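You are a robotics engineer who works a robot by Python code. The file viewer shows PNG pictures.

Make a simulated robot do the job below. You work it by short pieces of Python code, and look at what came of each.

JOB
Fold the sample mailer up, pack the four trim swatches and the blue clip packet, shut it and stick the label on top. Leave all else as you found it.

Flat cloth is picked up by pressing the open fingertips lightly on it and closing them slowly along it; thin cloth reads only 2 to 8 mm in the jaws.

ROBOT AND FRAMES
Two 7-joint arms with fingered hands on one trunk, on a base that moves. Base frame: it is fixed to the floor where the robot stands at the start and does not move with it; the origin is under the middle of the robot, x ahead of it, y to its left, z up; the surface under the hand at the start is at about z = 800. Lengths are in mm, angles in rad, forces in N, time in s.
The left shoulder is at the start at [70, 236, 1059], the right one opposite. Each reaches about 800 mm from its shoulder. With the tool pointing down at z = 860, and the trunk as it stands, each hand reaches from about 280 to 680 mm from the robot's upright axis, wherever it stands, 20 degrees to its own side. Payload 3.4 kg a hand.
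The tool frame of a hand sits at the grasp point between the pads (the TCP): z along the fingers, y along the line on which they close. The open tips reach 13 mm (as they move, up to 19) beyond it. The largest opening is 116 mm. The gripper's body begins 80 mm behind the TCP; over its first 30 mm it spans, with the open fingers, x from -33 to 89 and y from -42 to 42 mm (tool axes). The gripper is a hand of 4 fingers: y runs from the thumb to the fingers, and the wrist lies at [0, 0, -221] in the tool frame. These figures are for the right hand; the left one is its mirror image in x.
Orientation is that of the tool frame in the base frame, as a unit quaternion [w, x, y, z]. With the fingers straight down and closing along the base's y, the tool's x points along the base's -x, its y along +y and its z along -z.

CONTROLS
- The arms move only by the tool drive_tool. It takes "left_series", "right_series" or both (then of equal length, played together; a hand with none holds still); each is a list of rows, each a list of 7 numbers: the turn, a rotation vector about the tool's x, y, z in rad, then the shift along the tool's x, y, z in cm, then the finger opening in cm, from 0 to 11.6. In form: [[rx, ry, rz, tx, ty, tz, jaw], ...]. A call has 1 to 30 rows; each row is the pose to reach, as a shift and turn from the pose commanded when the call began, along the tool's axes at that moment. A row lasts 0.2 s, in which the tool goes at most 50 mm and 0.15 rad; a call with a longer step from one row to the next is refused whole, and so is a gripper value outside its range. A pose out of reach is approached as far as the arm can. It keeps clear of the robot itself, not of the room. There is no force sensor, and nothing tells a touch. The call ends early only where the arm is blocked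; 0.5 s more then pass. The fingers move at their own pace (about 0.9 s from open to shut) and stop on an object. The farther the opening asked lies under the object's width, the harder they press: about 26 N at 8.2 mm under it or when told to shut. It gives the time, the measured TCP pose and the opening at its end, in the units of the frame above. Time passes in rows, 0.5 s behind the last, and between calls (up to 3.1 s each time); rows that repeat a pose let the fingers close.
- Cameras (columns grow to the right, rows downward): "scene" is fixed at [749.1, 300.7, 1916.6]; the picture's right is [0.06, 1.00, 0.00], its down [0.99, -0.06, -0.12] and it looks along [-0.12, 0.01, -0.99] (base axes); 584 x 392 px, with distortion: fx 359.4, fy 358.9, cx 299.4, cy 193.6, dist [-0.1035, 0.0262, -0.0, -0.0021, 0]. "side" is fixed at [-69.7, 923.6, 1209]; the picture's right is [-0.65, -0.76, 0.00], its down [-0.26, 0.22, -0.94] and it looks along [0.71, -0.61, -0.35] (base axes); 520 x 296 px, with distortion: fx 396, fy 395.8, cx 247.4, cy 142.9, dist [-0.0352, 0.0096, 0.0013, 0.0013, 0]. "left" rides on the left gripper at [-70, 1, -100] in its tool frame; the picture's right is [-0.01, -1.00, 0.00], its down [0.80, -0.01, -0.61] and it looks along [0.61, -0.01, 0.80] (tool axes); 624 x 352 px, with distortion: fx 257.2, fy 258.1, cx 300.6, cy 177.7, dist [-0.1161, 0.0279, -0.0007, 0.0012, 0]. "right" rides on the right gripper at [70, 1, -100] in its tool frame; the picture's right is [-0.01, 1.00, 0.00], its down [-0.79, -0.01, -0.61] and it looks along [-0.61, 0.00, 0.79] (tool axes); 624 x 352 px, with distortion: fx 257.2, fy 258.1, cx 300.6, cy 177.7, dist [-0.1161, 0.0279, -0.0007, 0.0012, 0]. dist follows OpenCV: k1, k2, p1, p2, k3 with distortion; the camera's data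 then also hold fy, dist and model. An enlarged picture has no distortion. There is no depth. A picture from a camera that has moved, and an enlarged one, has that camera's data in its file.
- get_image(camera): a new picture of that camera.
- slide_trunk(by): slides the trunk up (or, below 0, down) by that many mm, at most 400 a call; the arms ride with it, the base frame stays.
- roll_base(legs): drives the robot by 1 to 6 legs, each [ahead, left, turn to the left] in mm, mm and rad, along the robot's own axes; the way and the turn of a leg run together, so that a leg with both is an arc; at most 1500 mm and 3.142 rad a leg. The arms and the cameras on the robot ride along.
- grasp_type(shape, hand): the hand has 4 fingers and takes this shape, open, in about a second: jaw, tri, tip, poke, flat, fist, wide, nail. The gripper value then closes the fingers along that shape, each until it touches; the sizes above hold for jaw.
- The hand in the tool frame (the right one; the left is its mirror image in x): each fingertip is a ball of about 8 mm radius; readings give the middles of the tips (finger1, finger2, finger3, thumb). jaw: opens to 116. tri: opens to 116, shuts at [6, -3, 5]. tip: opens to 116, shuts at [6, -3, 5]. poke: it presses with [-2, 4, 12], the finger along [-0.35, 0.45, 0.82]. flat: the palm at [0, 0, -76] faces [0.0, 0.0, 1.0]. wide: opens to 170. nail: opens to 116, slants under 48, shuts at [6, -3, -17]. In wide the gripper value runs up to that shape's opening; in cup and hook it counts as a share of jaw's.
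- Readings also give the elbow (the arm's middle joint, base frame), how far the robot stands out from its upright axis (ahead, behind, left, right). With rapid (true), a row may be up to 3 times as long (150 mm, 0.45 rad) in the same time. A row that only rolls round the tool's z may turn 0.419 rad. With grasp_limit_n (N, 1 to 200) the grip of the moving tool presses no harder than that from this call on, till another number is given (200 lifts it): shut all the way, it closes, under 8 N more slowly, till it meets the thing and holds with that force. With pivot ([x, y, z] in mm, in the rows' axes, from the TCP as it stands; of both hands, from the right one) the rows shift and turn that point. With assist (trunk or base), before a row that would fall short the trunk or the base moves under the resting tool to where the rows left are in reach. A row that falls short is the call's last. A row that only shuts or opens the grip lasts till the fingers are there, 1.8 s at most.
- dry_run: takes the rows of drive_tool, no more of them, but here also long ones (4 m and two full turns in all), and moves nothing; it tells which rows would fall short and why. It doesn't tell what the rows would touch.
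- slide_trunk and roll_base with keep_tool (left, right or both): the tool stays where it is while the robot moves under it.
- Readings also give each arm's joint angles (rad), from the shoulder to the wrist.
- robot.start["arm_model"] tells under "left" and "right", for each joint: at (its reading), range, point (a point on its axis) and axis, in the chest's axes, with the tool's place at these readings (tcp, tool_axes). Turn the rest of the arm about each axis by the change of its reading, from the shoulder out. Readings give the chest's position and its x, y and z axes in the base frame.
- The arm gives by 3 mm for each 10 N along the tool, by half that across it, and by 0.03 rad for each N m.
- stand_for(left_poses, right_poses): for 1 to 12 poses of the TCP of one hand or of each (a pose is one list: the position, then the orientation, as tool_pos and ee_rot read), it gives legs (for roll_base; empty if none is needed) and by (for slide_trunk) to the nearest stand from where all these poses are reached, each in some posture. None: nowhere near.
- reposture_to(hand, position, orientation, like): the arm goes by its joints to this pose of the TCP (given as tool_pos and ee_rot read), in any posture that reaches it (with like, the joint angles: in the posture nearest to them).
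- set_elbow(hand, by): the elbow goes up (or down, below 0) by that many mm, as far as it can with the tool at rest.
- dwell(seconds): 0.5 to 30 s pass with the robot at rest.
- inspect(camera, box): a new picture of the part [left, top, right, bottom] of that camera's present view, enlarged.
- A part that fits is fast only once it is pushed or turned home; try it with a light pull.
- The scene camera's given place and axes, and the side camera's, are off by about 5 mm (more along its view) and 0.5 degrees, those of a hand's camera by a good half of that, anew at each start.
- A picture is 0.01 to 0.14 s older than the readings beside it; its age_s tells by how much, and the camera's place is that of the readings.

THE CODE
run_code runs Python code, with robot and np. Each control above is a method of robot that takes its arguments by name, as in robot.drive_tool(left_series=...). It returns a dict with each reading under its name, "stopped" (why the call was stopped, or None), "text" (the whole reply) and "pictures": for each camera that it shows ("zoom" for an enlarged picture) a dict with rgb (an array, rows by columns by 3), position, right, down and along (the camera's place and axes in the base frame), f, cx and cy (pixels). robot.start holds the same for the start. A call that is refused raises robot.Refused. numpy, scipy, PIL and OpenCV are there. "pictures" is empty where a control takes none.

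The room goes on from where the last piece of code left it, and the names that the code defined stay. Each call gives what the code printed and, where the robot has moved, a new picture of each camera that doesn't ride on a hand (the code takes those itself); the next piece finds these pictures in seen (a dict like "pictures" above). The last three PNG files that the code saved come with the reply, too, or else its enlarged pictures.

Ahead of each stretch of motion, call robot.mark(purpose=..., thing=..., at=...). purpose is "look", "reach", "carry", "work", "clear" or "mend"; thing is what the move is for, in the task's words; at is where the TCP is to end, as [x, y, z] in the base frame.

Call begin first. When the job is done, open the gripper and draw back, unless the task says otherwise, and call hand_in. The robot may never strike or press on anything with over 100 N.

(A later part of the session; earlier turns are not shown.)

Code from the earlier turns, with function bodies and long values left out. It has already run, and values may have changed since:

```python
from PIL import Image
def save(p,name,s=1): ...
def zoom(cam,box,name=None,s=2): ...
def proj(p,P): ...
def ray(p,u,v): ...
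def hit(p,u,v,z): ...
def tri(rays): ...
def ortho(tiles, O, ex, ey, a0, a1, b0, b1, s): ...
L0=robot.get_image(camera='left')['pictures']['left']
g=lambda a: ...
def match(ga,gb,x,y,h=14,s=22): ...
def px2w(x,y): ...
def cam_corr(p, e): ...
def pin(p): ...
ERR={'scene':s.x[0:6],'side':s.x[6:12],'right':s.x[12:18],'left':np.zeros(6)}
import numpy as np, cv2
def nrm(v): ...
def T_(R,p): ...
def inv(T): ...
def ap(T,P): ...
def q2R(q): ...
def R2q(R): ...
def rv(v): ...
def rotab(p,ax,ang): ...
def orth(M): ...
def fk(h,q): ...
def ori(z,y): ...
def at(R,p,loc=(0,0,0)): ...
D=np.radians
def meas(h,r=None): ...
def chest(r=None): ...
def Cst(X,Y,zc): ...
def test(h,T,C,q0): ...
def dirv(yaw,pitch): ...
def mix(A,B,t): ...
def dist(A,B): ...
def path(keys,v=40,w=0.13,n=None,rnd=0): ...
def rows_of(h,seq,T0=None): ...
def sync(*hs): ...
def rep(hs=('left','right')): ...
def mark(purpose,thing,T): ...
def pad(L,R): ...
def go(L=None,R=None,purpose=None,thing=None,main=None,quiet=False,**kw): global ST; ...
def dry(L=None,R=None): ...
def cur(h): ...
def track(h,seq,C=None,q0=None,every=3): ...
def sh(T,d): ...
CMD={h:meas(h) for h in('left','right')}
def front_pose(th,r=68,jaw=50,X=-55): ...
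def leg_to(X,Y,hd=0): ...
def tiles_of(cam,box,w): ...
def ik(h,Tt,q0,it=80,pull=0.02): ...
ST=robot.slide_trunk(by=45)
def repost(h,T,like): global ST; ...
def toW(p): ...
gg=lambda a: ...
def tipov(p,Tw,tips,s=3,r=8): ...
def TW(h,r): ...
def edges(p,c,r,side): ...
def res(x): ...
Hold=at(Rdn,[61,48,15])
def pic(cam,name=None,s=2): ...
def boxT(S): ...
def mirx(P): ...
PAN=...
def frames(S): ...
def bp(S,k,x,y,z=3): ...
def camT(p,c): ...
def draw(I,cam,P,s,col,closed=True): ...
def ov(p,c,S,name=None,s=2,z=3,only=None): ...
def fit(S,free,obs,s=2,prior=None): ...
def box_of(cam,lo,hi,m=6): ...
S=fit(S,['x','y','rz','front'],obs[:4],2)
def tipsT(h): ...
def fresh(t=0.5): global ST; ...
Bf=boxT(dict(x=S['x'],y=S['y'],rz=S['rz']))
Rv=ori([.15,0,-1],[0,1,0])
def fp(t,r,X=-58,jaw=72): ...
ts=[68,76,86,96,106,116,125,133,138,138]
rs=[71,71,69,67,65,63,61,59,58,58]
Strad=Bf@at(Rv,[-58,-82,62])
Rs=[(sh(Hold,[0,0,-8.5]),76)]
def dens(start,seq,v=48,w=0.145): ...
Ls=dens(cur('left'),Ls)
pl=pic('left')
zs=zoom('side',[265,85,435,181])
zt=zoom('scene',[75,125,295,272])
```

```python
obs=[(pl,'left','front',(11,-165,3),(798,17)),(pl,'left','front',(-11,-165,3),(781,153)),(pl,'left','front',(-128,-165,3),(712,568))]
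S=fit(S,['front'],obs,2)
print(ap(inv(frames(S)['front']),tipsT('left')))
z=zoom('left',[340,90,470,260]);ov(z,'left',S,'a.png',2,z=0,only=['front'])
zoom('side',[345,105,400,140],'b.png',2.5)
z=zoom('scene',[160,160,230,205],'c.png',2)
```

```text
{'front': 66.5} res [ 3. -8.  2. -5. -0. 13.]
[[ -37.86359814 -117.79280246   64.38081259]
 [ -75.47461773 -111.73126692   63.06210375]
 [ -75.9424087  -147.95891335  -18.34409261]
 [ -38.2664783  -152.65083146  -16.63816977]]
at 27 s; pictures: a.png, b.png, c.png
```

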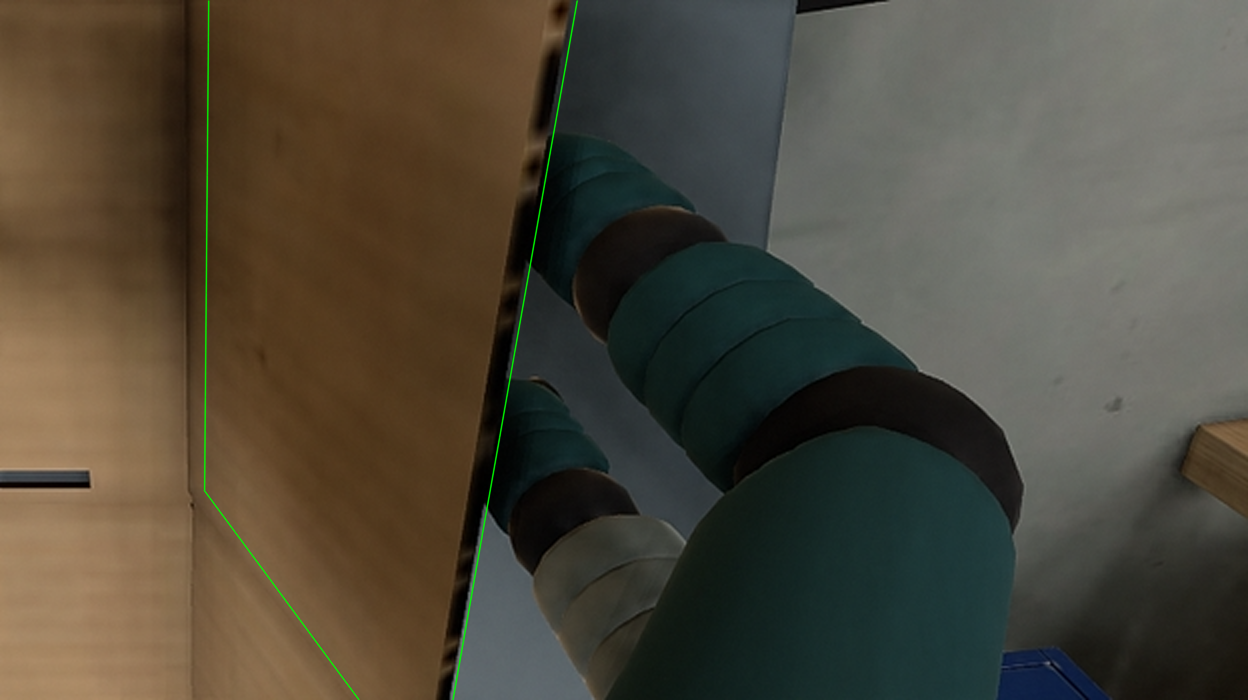

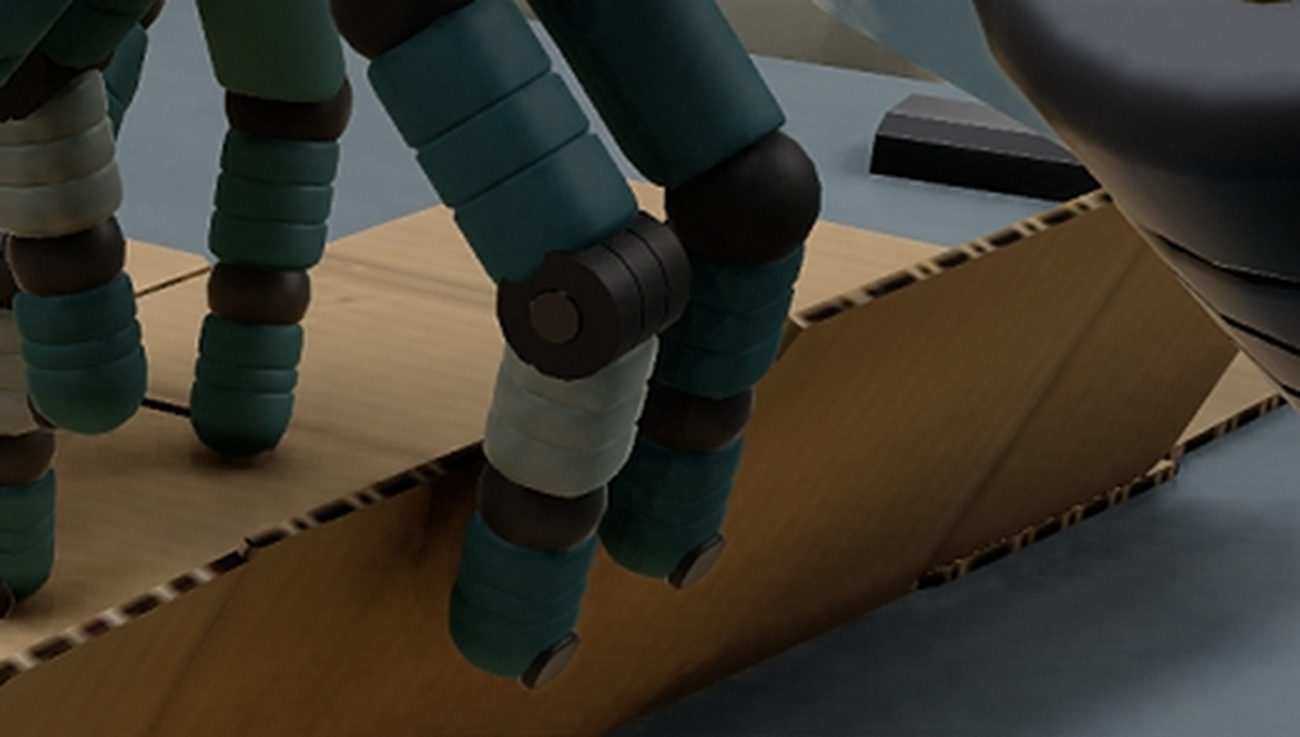

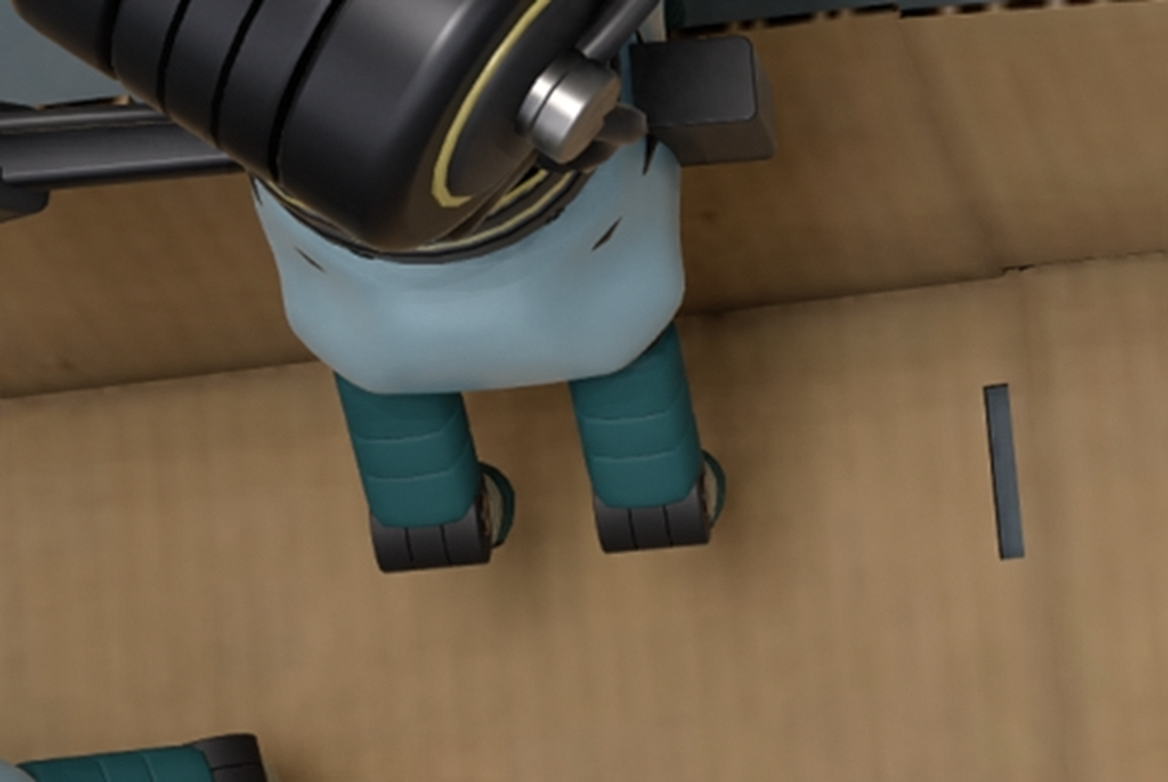

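```python
Ls=dens(cur('left'),[fp(t,r) for t,r in zip([70,84,98,112,125,135,141],[71,70,68,66,64,63,62])])
go(L=Ls,purpose='work',thing='sample mailer front wall')
zs=zoom('side',[265,85,435,181]);S['front']=141;ov(zs,'side',S,'a.png',2.5)
off=meas('left')[:3,3]-CMD['left'][:3,3]
if np.linalg.norm(off)<3.5 and abs(ST['left_fingertips'][2][2]-5)<3:
    go(L=[fp(148,62),fp(154,62)])
    zs=zoom('side',[265,85,435,181]);S['front']=154;ov(zs,'side',S,'b.png',2.5);ov(pic('left'),'left',S,'c.png')
```

```text
t 29.0 rows 7
left at [-64.3  35.   55.3] off [ 0.3 -2.2  2.8] 0.007 gap 72.3 q [ 0.95  0.18 -0.83  1.09  0.88 -1.67  0.47] tips [[-19, 44, 5], [19, 45, 5], [19, -46, 4], [-20, -44, 4]]
right at [60.3 48.8 14.8] off [-0.7  0.8  8.3] 0.005 gap 75.8 q [ 1.32  0.07 -1.69  0.79 -1.66  1.29  2.31] tips [[19, 46, 4], [-19, 47, 4], [-19, -46, 4], [19, -47, 5]]
at 29 s; pictures: scene, side, a.png
```

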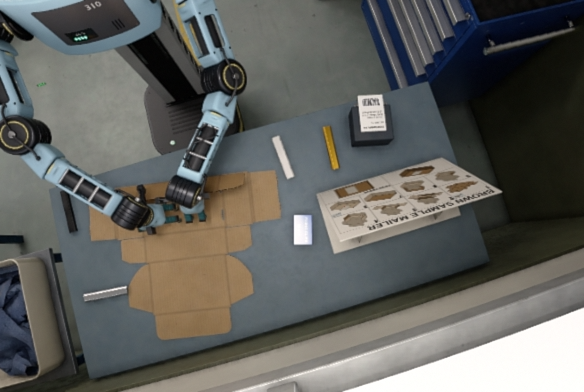

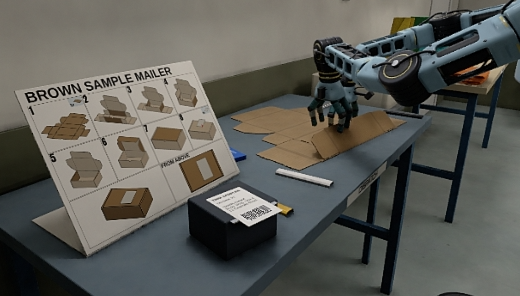

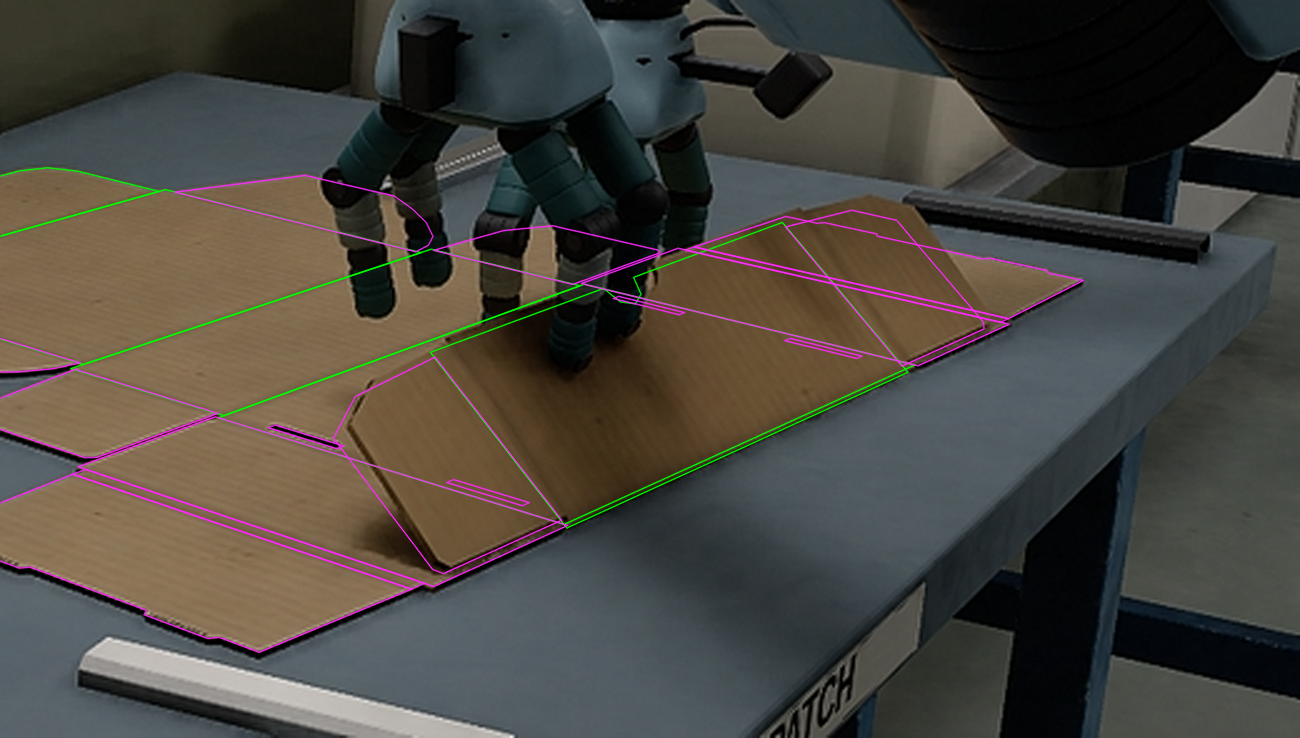

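```python
zs=zoom('side',[300,105,380,165]);pl=pic('left')
S['front']=134
ov(zs,'side',S,'a.png',2.5,z=0);ov(pl,'left',S,'b.png',z=0)
print(ap(inv(frames(S)['front']),tipsT('left')))
```

```text
[[ -38.03598538 -207.52238994   58.50865777]
 [ -75.66462593 -204.04830522   63.51726493]
 [ -76.59706038 -141.64392729   -3.13087219]
 [ -38.32264431 -146.97008478   -5.90055093]]
at 29 s; pictures: a.png, b.png
```

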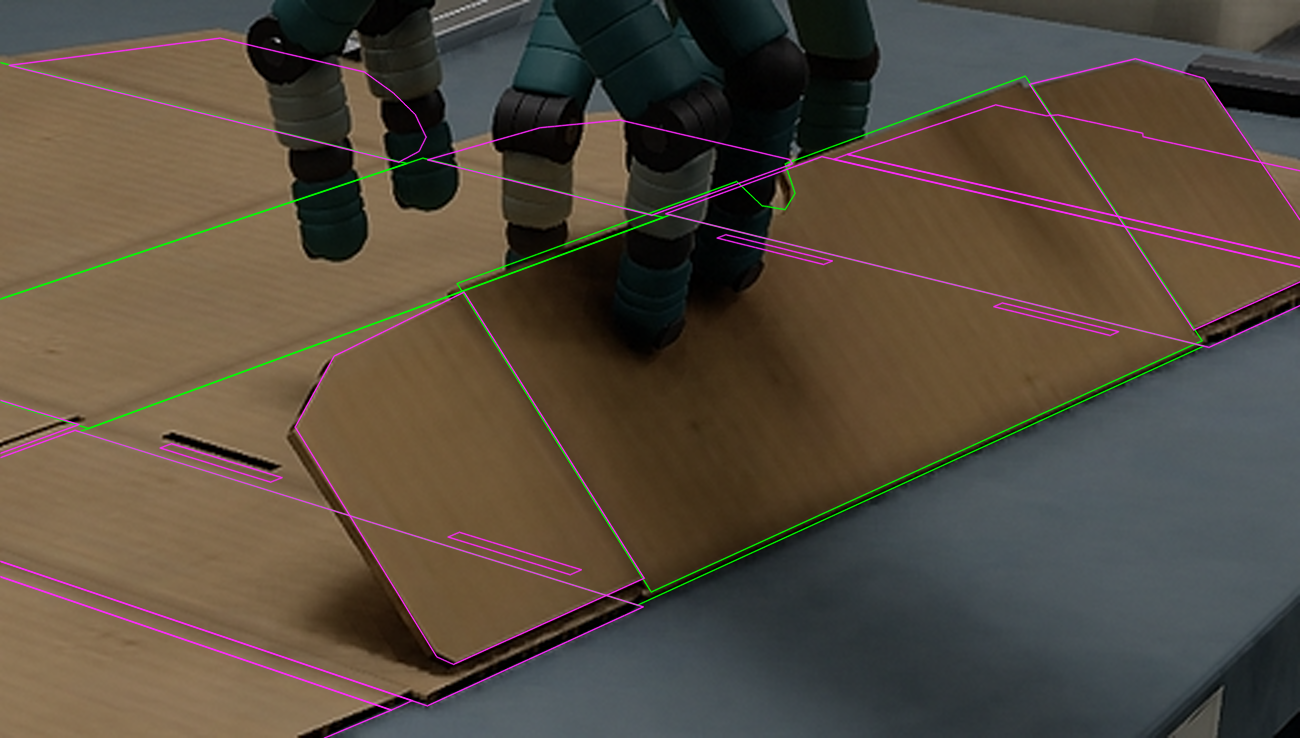

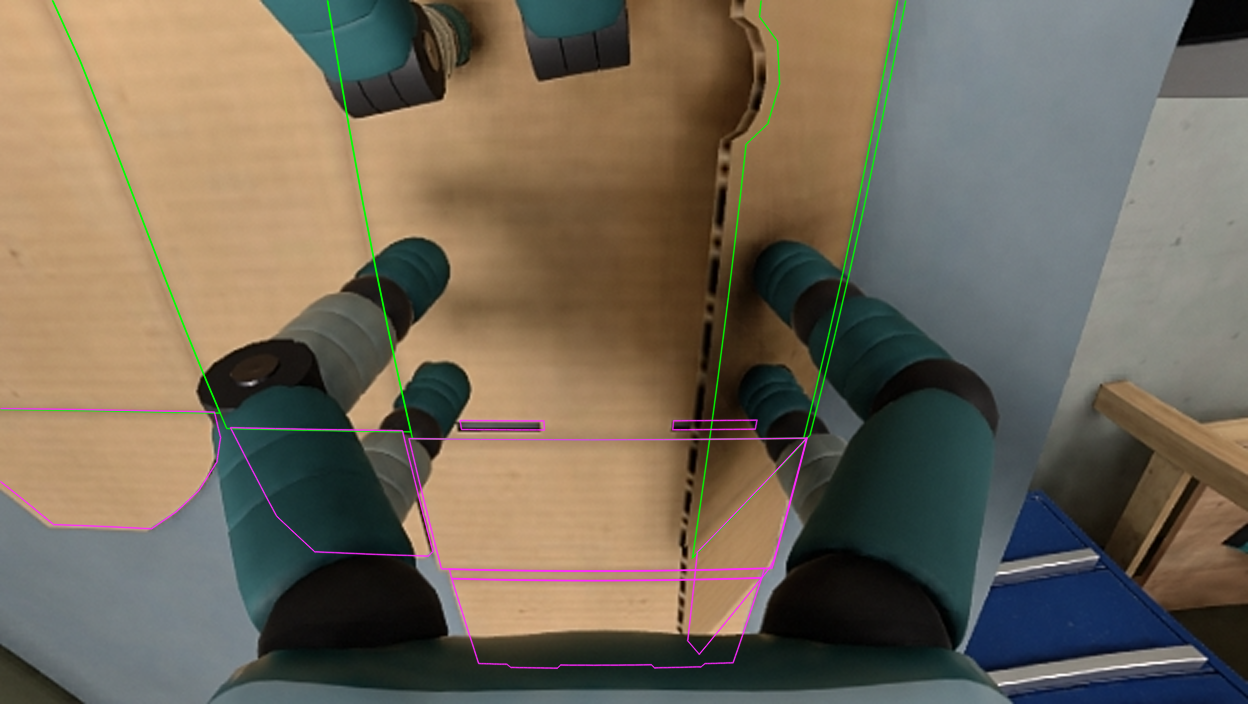

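```python
go(L=[fp(146,62)])
zs2=zoom('side',[300,105,380,165]);pl2=pic('left')
ov(zs2,'side',S,'a.png',2.5,z=0);ov(pl2,'left',S,'b.png',z=0)
print(ap(inv(frames(S)['front']),tipsT('left')))
```

```text
t 29.9 rows 1
left at [-64.3  36.8  52.5] off [-0.3 -4.1  3.9] 0.009 gap 72.6 q [ 0.96  0.16 -0.83  1.05  0.87 -1.66  0.45] tips [[-19, 44, 5], [20, 44, 5], [19, -46, 3], [-20, -44, 4]]
right at [61.1 46.2 15.7] off [ 0.1 -1.8  9.2] 0.006 gap 76.6 q [ 1.32  0.06 -1.69  0.78 -1.66  1.3   2.3 ] tips [[19, 46, 4], [-18, 46, 4], [-19, -46, 4], [18, -46, 4]]
[[ -38.43115338 -206.67701203   61.91238428]
 [ -77.49889548 -202.46400536   65.94005132]
 [ -76.29714194 -141.47577699   -0.94830184]
 [ -38.49738518 -146.41327617   -2.7675025 ]]
at 30 s; pictures: scene, side, a.png, b.png
```

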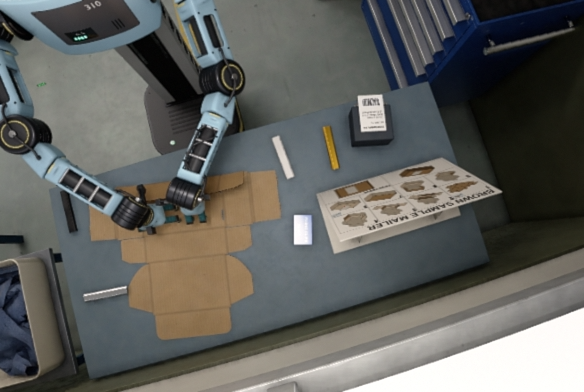

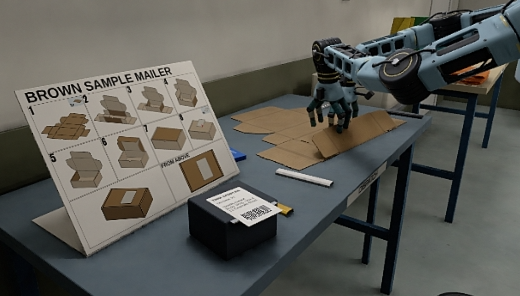

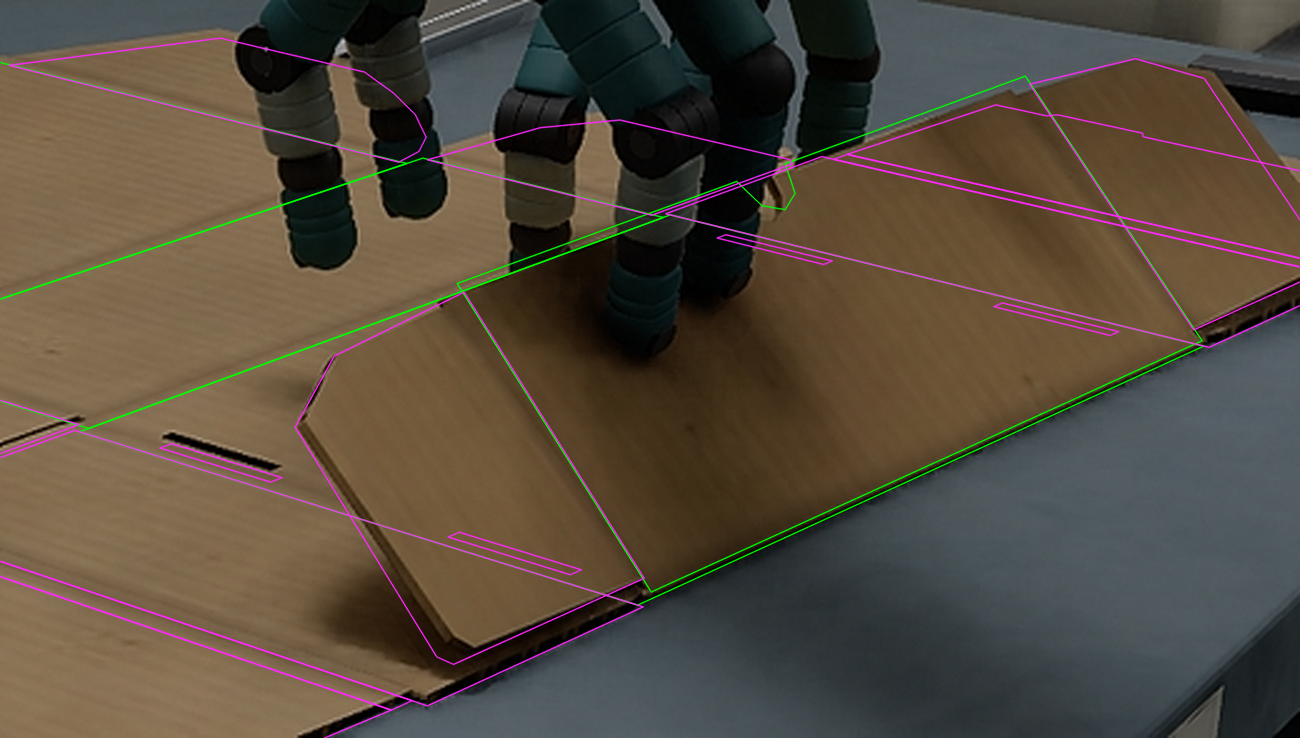

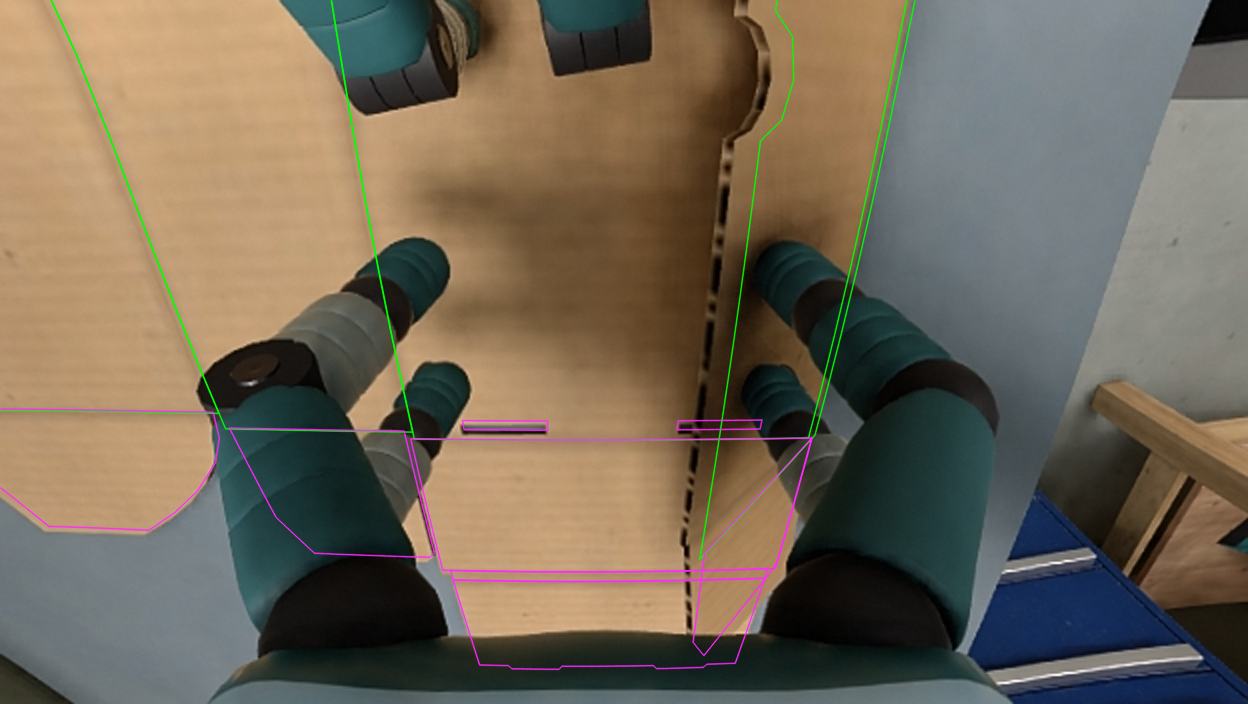

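```python
Strad=Bf@at(Rv,[-50,-88,62])
Ls=[fp(t,r) for t,r in((138,62),(125,62),(110,62),(95,63))]
Ls+=path([Ls[-1],(Strad,72)],v=18)
go(L=dens(cur('left'),Ls),purpose='clear',thing='sample mailer front wall')
pl=pic('left');zs=zoom('side',[265,85,435,181]);zt=zoom('scene',[75,125,295,272])
S['front']=68
ov(pl,'left',S,'a.png');ov(zs,'side',S,'b.png',2.5);ov(zt,'scene',S,'c.png',2.5)
```

```text
t 32.6 rows 7
left at [-69.4 -55.9  62.7] off [1.5 0.2 0.7] 0.003 gap 72.0 q [ 0.73  0.38 -0.82  1.66  0.9  -1.79  0.71] tips [[-19, 44, 5], [18, 46, 5], [18, -43, 5], [-20, -44, 4]]
right at [61.3 46.4 15.8] off [ 0.3 -1.6  9.3] 0.006 gap 76.0 q [ 1.32  0.07 -1.69  0.79 -1.66  1.3   2.31] tips [[19, 46, 6], [-19, 46, 5], [-19, -46, 4], [19, -46, 6]]
at 33 s; pictures: scene, side, a.png, b.png, c.png
```

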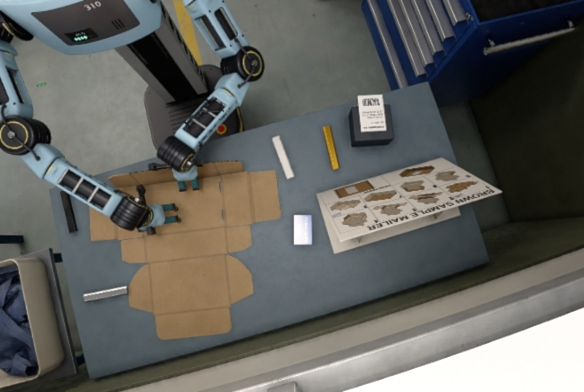

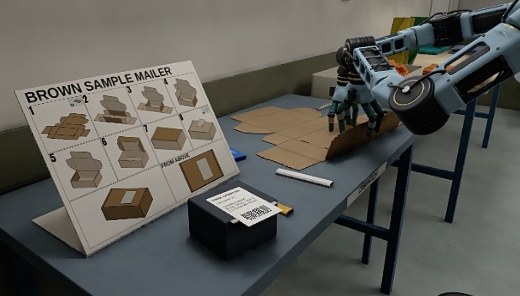

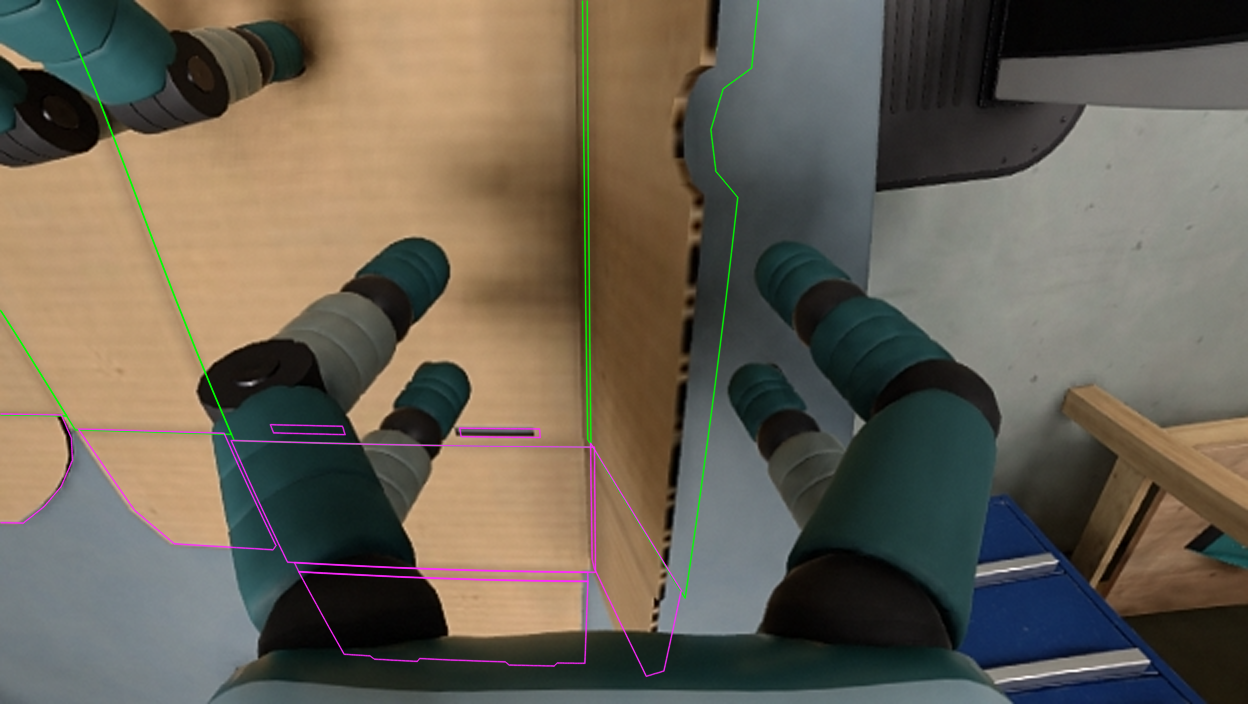

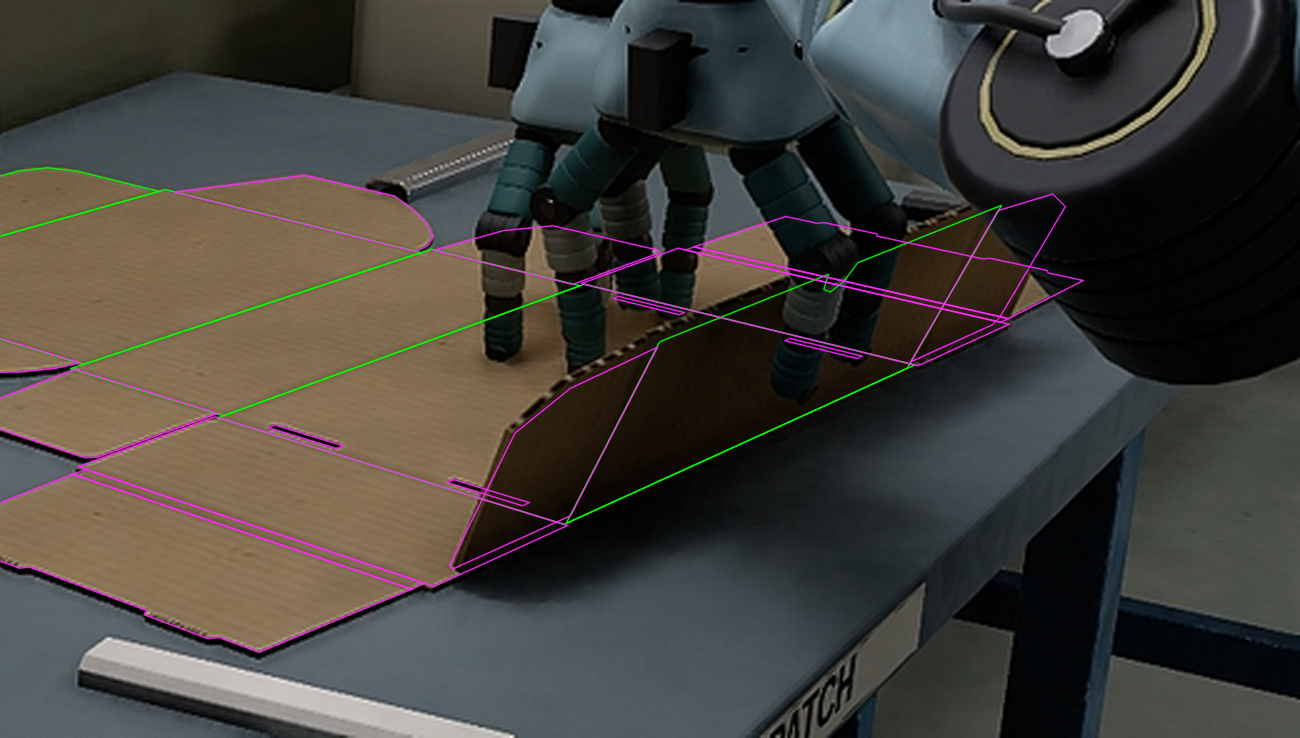

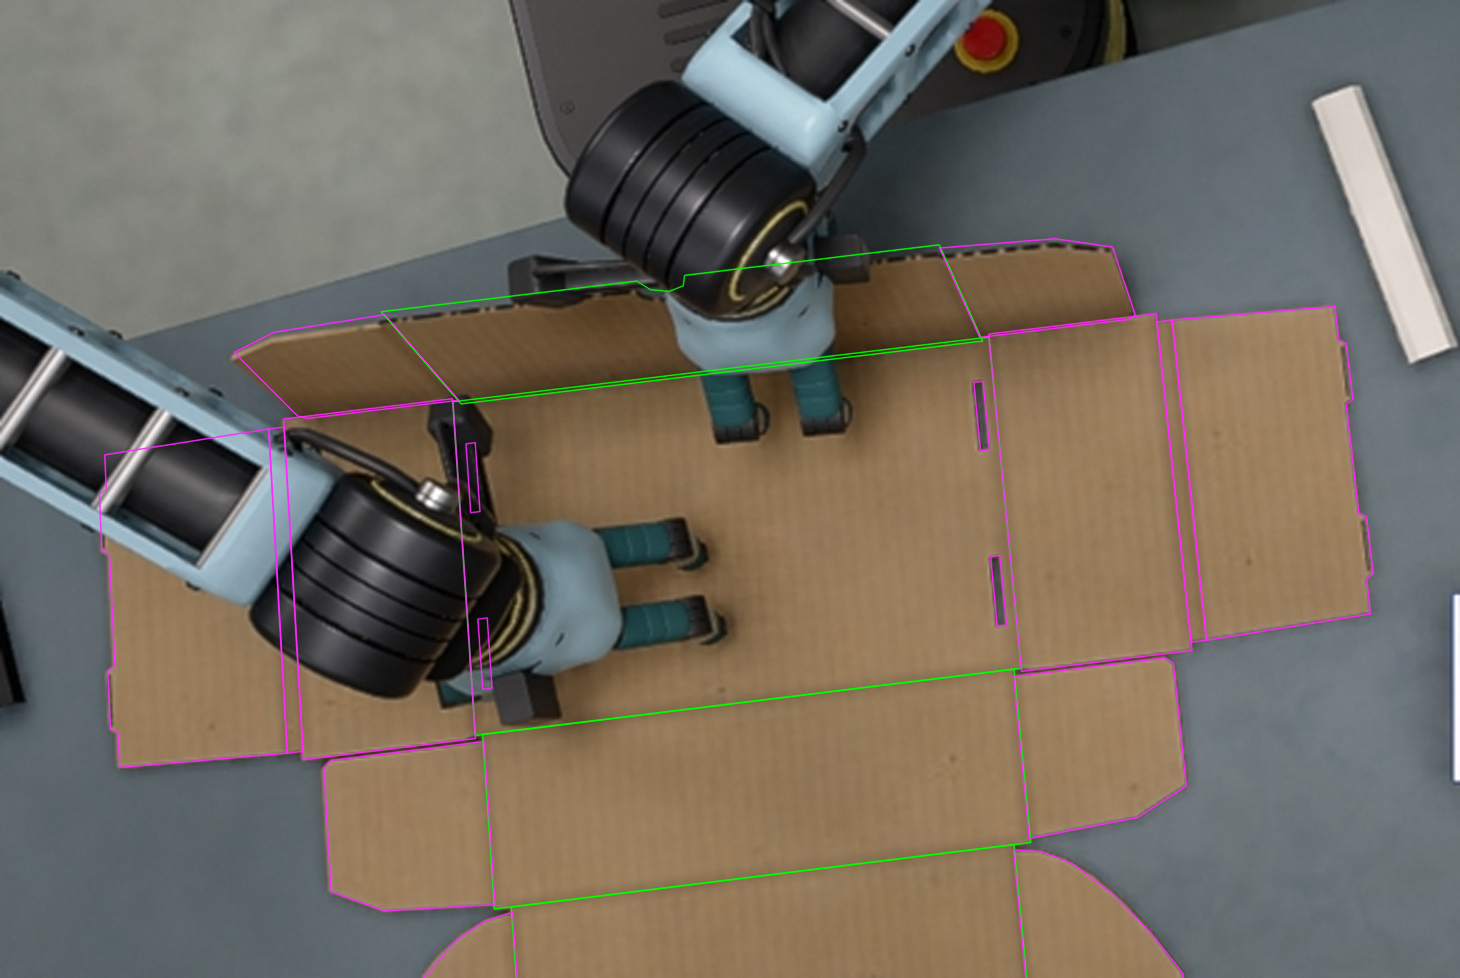

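```python
obs=[(pl,'left','front',(11,-165,3),(706,67)),(pl,'left','front',(-11,-165,3),(692,194))]
S=fit(S,['front'],obs,2)
pl=pic('left');zs=zoom('side',[265,85,435,181])
ov(pl,'left',S,'a.png');ov(zs,'side',S,'b.png',2.5)
print(ST['chest position'],ST['trunk travel left (down, up)'])
```

```text
{'front': 74.2} res [-2. -1.  2.  5.]
[96.3, -189.8, 1193.6] [-699.0, 241.0]
at 33 s; pictures: a.png, b.png
```

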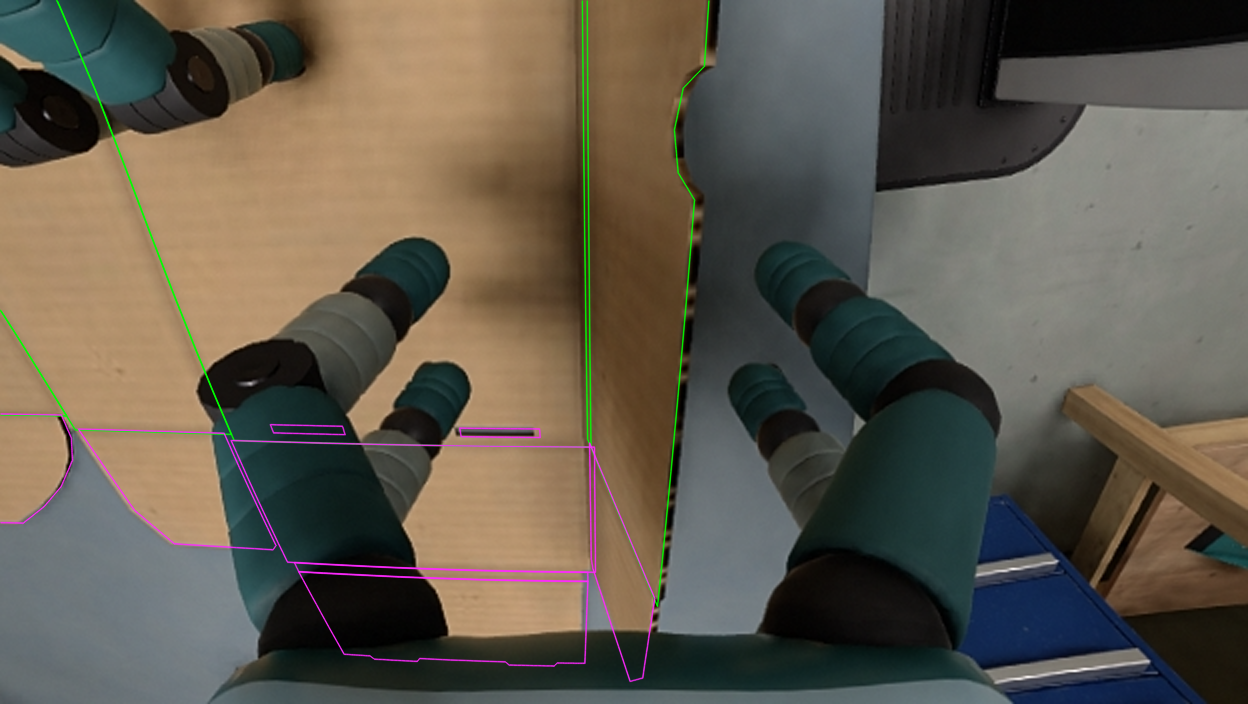

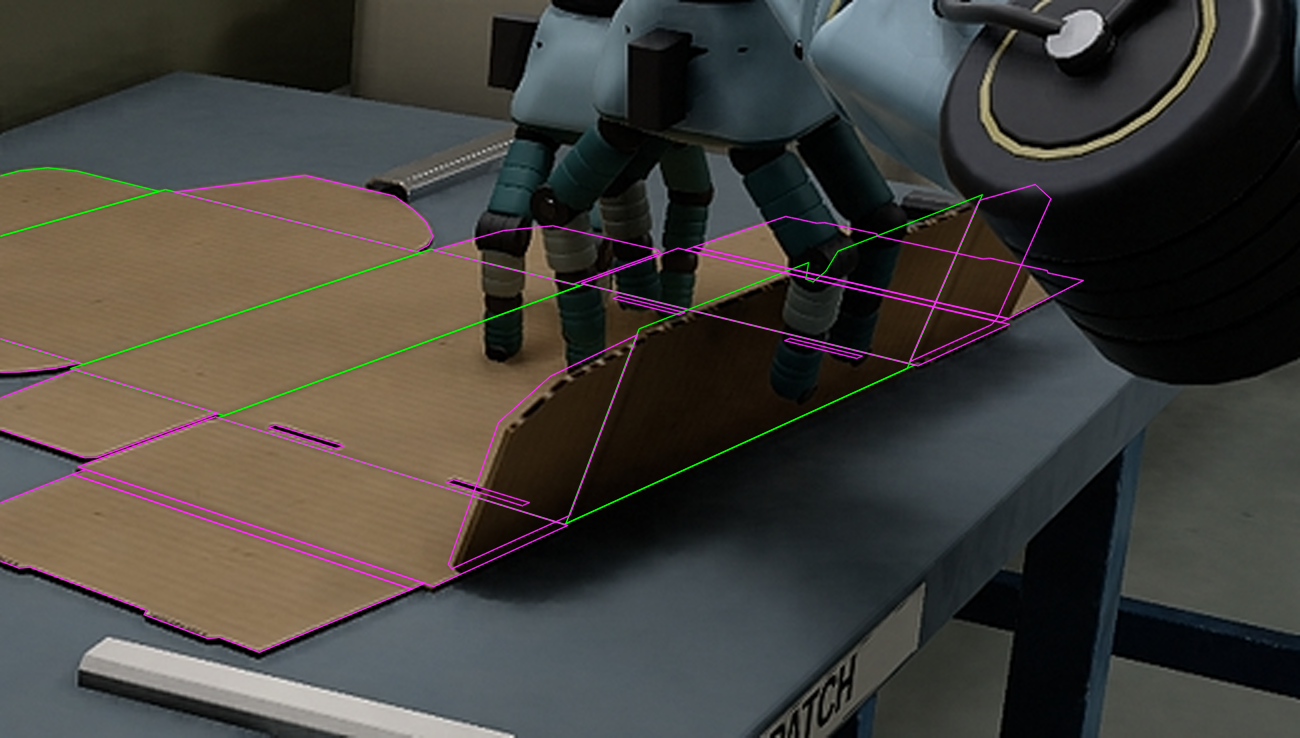

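```python
S['front']=72.5
Tl=TW('left',robot.start);c=cam_corr(L0,ERR['left'])
for nm,uv in (('open',(260,368)),('72',(254,378)),('50',(281,360)),('tip y=28',(316,350)),('tip y=3,z=-4',(352,351))):
    o,d=ray(c,(uv[0]+.5)/2-.5,(uv[1]+.5)/2-.5);o=ap(inv(Tl),o);d=Tl[:3,:3].T@d
    print(nm,(o+d*(-30-o[0])/d[0]).round(1))
# outline of the right hand and wrist, seen from the side camera and from above
z=zoom('side',[300,10,480,150]);I=cv2.resize(z['rgb'],None,fx=2.5,fy=2.5,interpolation=cv2.INTER_CUBIC);cam=camT(z,'side')
for h in('left','right'):
    M=meas(h)
    for zz,r in((-76,42),(-123,42),(-166,42),(-221,55),(-270,55)):
        t=np.linspace(0,6.28,24);draw(I,cam,ap(M,np.c_[r*np.cos(t),r*np.sin(t),0*t+zz]),2.5,(255,255,0))
    m=1 if h=='right' else -1
    draw(I,cam,ap(M,[[m*89,0,-100],[-m*55,0,-100]]),2.5,(255,0,0))
Image.fromarray(I).save('a.png')
```

```text
open [-30.   50.4 -46.5]
72 [-30.   50.1 -48.8]
50 [-30.   48.  -44.6]
tip y=28 [-30.   43.5 -42. ]
tip y=3,z=-4 [-30.   37.6 -42.2]
at 33 s; pictures: a.png
```

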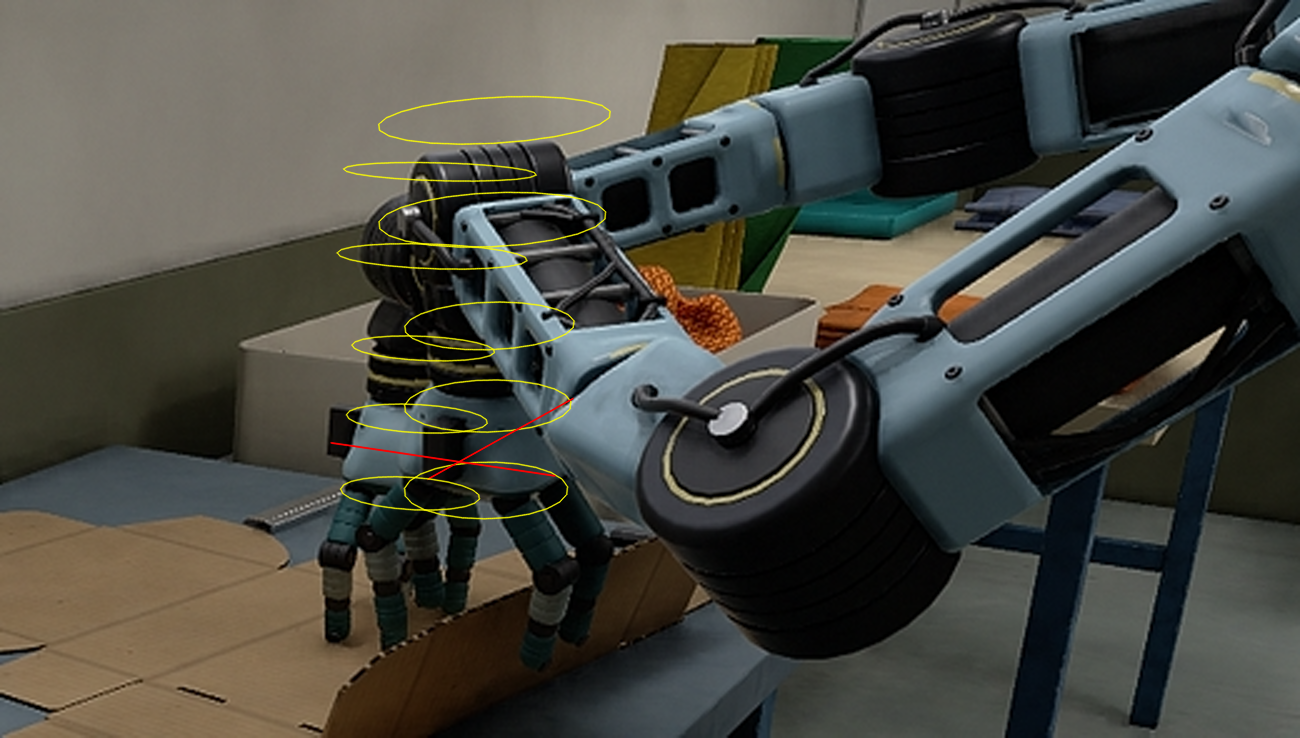

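```python
lib4=r'''
from scipy.optimize import minimize
def hand(h,jaw):
    m=1 if h=='right' else -1;ty=jaw/2+8
    ky=np.interp(ty,[8,33,44,66],[39,49,52,52]);kz=np.interp(ty,[8,33,44,66],[-40,-43,-46,-45])
    P=[];N=[]
    for x in(19,-19):
        for sy in(1,-1):
            t=np.array([x*m,sy*ty,5.]);k=np.array([x*m,sy*ky,kz]);b=np.array([x*m,sy*25,-78.]);nm=('c' if x>0 else 'b')+('+' if sy>0 else '-')
            for f,r in((0,8),(.2,8.3),(.4,8.6),(.6,9.3),(.8,9.6),(1,11)): P.append([*(t+(k-t)*f),r]);N.append(nm+str(int(f*5)))
            for f in(.33,.66,1): P.append([*(k+(b-k)*f),10.5]);N.append(nm+'p')
    for x in(-15,15):
        for y in(-24,0,24): P.append([x,y,-94,18]);N.append('body')
    for z in(-118,-145,-172): P.append([0,0,z,35]);N.append('neck')
    P.append([0,0,-221,52]);N.append('wrist')
    P+=[[m*72,0,-100,19],[m*45,0,-103,9],[-m*42,0,-100,14],[-m*42,0,-118,14]];N+=['cam','cam','block','block']
    return np.array(P,float),np.array(N)
PP={k:np.array(v,float) for k,v in PAN.items() if not k.startswith('slot')}
def pdist(Q,V):
    A=V;Bv=np.roll(V,-1,0);E=Bv-A;d=Q[:,None,:2]-A;t=np.clip((d*E).sum(-1)/(E*E).sum(-1),0,1)
    e=np.linalg.norm(d-t[...,None]*E,axis=-1).min(1)
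    y=Q[:,1:2];c=((A[:,1]>y)!=(Bv[:,1]>y))&(Q[:,0:1]<A[:,0]+(y-A[:,1])*E[:,0]/np.where(E[:,1]==0,1e-9,E[:,1]))
    e=np.where(c.sum(1)%2==1,0,e)
    return np.hypot(e,np.abs(Q[:,2]-1.5))-1.5
def clear(h,T,jaw,F,keys=None,other=None,edge=-154):
    P,N=hand(h,jaw);C=ap(T,P[:,:3]);out={}
    for k in keys or PP: out[k]=pdist(ap(inv(F[k]),C),PP[k])-P[:,3]
    out['table']=np.where(C[:,1]>edge,C[:,2],np.hypot(np.maximum(C[:,2],0),edge-C[:,1]))-P[:,3]
    if other is not None:
        P2,_=hand(other[0],other[2]);C2=ap(other[1],P2[:,:3]);out['other']=(np.linalg.norm(C[:,None]-C2,axis=-1)-P2[:,3]).min(1)-P[:,3]
    return out,N
def show(h,T,jaw,S,other=None,lim=10):
    o,N=clear(h,T,jaw,frames(S),other=other);s=''
    for k,d in o.items():
        i=np.argsort(d)[:3];s+=''.join(' %s:%s %.0f'%(k,N[j],d[j]) for j in i if d[j]<lim)
    return s
'''
exec(lib4)
Rst=ori([0,0,-1],[0,1,0])
HX=60;Hs=at(Rst,[HX,-65,14])
def lidang(t):
    # lid bent back by the left wrist
    for l in range(0,-70,-1):
        F=frames(dict(back=t,lid=l,tuck=l*.25));o,N=clear('left',Hs,116,F,keys=['lid','tuck','dR'])
        if min(o['lid'].min(),o['tuck'].min(),o['dR'].min())>0: return l
    return -70
for t in(100,110,120,130,135): print(t,lidang(t),show('left',Hs,116,dict(front=72.5,back=t,lid=lidang(t),tuck=lidang(t)*.25)))
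J=76
# right hand: y up at the start, camera (x+) toward the front; pusher = lower finger on the camera side
def Rw(t,a,b,lag):
    Fw=rv([D(t),0,0]);d=np.array([-np.cos(D(a))*np.cos(D(b)),-np.sin(D(a))*np.cos(D(b)),np.sin(D(b))])
    return Fw@ori(d,rv([D(-lag),0,0])@[0,0,1])
def bpose(t,X,r,a,b,lag):
    p=np.array([X,81.5,1.5])+rv([D(t),0,0])@[0,r,-9.3];return at(Rw(t,a,b,lag),p,[19,-(J/2+8),5])
print(Rw(0,0,0,0))
sol={};x=np.array([150,90,0,-15,0.])
for t in(15,25,35,45,55,65,80,95,110,122,134):
    l=lidang(t);Sx=dict(front=72.5,back=t,lid=l,tuck=l*.25);F=frames(Sx);xp=x.copy()
    def cost(x):
        T=bpose(t,*x);o,N=clear('right',T,J,F,keys=['back','lid','ebR','dR','efR','front','oR','base'],other=('left',Hs,116),edge=-999);c=0
        for k,d in o.items():
            m=np.where(np.char.startswith(N,'c-')|np.char.startswith(N,'b-'),np.where(np.char.endswith(N,'0'),-1,np.where(np.char.endswith(N,'1'),0,3)),10.) if k in('back','lid','ebR','dR') else (5 if k=='table' else 14)
            c+=(np.maximum(m-d,0)**2).sum()
        w=ap(T,[0,0,-221])
        return c+0.15*max(x[0]-116,0)**2*(t/60)**2+0.1*(x[1]-70)**2*(t/60)**2+0.02*max(w[1]-150,0)**2+0.01*((x[2:]-xp[2:])**2).sum()
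    x=minimize(cost,x,method='Powell',options=dict(xtol=.2,ftol=1e-3)).x;sol[t]=x.copy();T=bpose(t,*x)
    print(t,x.round(),'wrist',ap(T,[0,0,-221]).round(),show('right',T,J,Sx,('left',Hs,116),6))
```

```text
100 0  base:c+0 -2 base:b+0 -2 base:b+1 8 front:c-p -7 front:b-p -7 front:b-p -5 table:c+0 1 table:c-0 1 table:b-0 1
110 0  base:c+0 -2 base:b+0 -2 base:b+1 8 front:c-p -7 front:b-p -7 front:b-p -5 tuck:wrist 4 table:c+0 1 table:c-0 1 table:b-0 1
120 -13  base:c+0 -2 base:b+0 -2 base:b+1 8 front:c-p -7 front:b-p -7 front:b-p -5 lid:wrist 6 tuck:wrist 1 table:c+0 1 table:c-0 1 table:b-0 1
130 -27  base:c+0 -2 base:b+0 -2 base:b+1 8 front:c-p -7 front:b-p -7 front:b-p -5 lid:wrist 6 tuck:wrist 2 table:c+0 1 table:c-0 1 table:b-0 1
135 -34  base:c+0 -2 base:b+0 -2 base:b+1 8 front:c-p -7 front:b-p -7 front:b-p -5 lid:wrist 7 tuck:wrist 3 table:c+0 1 table:c-0 1 table:b-0 1
[[ 0.  0. -1.]
 [-1.  0.  0.]
 [ 0.  1.  0.]]
15 [137.  95.  -7.  -7.   7.] wrist [357. 155.  86.]  ebR:c-5 3 ebR:c-4 3 ebR:c-3 4 dR:c-1 -0 dR:c-0 -0 dR:b-3 3 table:c-5 5
25 [125.  90.  -4.   4.   0.] wrist [354. 158.  61.]  back:c-0 2 back:c-1 5 lid:c-0 1 lid:b-0 3 ebR:c-p 3 ebR:c-p 3 ebR:c-0 3 dR:c-0 -0 dR:b-0 0 dR:c-1 1
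35 [123.  84.   1.   5.   0.] wrist [352. 160.  75.]  back:c-0 -0 back:c-1 3 lid:b-0 0 lid:c-0 0 ebR:c-0 1 ebR:c-1 2 ebR:c-p 2 dR:b-0 -0 dR:c-0 0 dR:b-1 2
45 [121.  78.   6.   7.   1.] wrist [348. 160.  93.]  back:c-0 -0 back:c-1 2 lid:b-0 0 lid:c-0 1 lid:b-1 5 ebR:c-0 2 ebR:c-1 2 ebR:c-p 2 dR:b-0 1 dR:b-1 2 dR:c-0 3
55 [118.  73.   8.  11.   0.] wrist [343. 158. 100.]  back:c-0 -0 back:c-1 3 lid:b-0 -0 lid:b-1 3 lid:c-0 4 ebR:c-p 3 ebR:c-1 3 ebR:c-0 4 dR:b-0 2 dR:b-1 3 dR:b-p 3
65 [116.  70.  10.  12.   0.] wrist [340. 146. 114.]  back:c-0 -0 back:c-1 3 lid:b-0 0 lid:b-1 3 ebR:c-1 3 ebR:c-p 3 ebR:c-p 5 dR:b-p 3 dR:b-1 3 dR:b-0 4
80 [116.  70.  10.  12.   0.] wrist [340. 115. 127.]  back:c-0 -0 back:c-1 3 lid:b-0 0 lid:b-1 3 ebR:c-1 3 ebR:c-p 3 ebR:c-p 5 dR:b-p 3 dR:b-1 3 dR:b-0 5
95 [116.  70.  10.  12.   0.] wrist [340.  81. 131.]  back:c-0 -0 back:c-1 3 lid:b-0 0 lid:b-1 3 ebR:c-1 3 ebR:c-p 3 ebR:c-p 5 dR:b-p 3 dR:b-1 3 dR:b-0 5
110 [116.  70.  10.  12.   0.] wrist [340.  48. 127.]  back:c-0 -0 back:c-1 3 lid:b-0 0 lid:b-1 3 ebR:c-1 3 ebR:c-p 3 ebR:c-p 5 dR:b-p 3 dR:b-1 3 dR:b-0 5
122 [116.  70.   7.  16.  10.] wrist [340.  42. 124.]  back:c-0 -0 back:c-1 3 lid:b-0 -1 lid:b-1 2 ebR:c-1 4 ebR:c-0 5 dR:b-1 2 dR:b-p 3 dR:b-0 4
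134 [116.  70.   1.  23.  22.] wrist [337.  54. 126.]  back:c-0 -0 back:c-1 5 lid:b-0 -1 lid:b-1 3 ebR:c-1 5 ebR:c-0 5 iR:cam 4 dR:b-1 3 dR:b-0 3
at 33 s; pictures: none, as the robot has not moved
```

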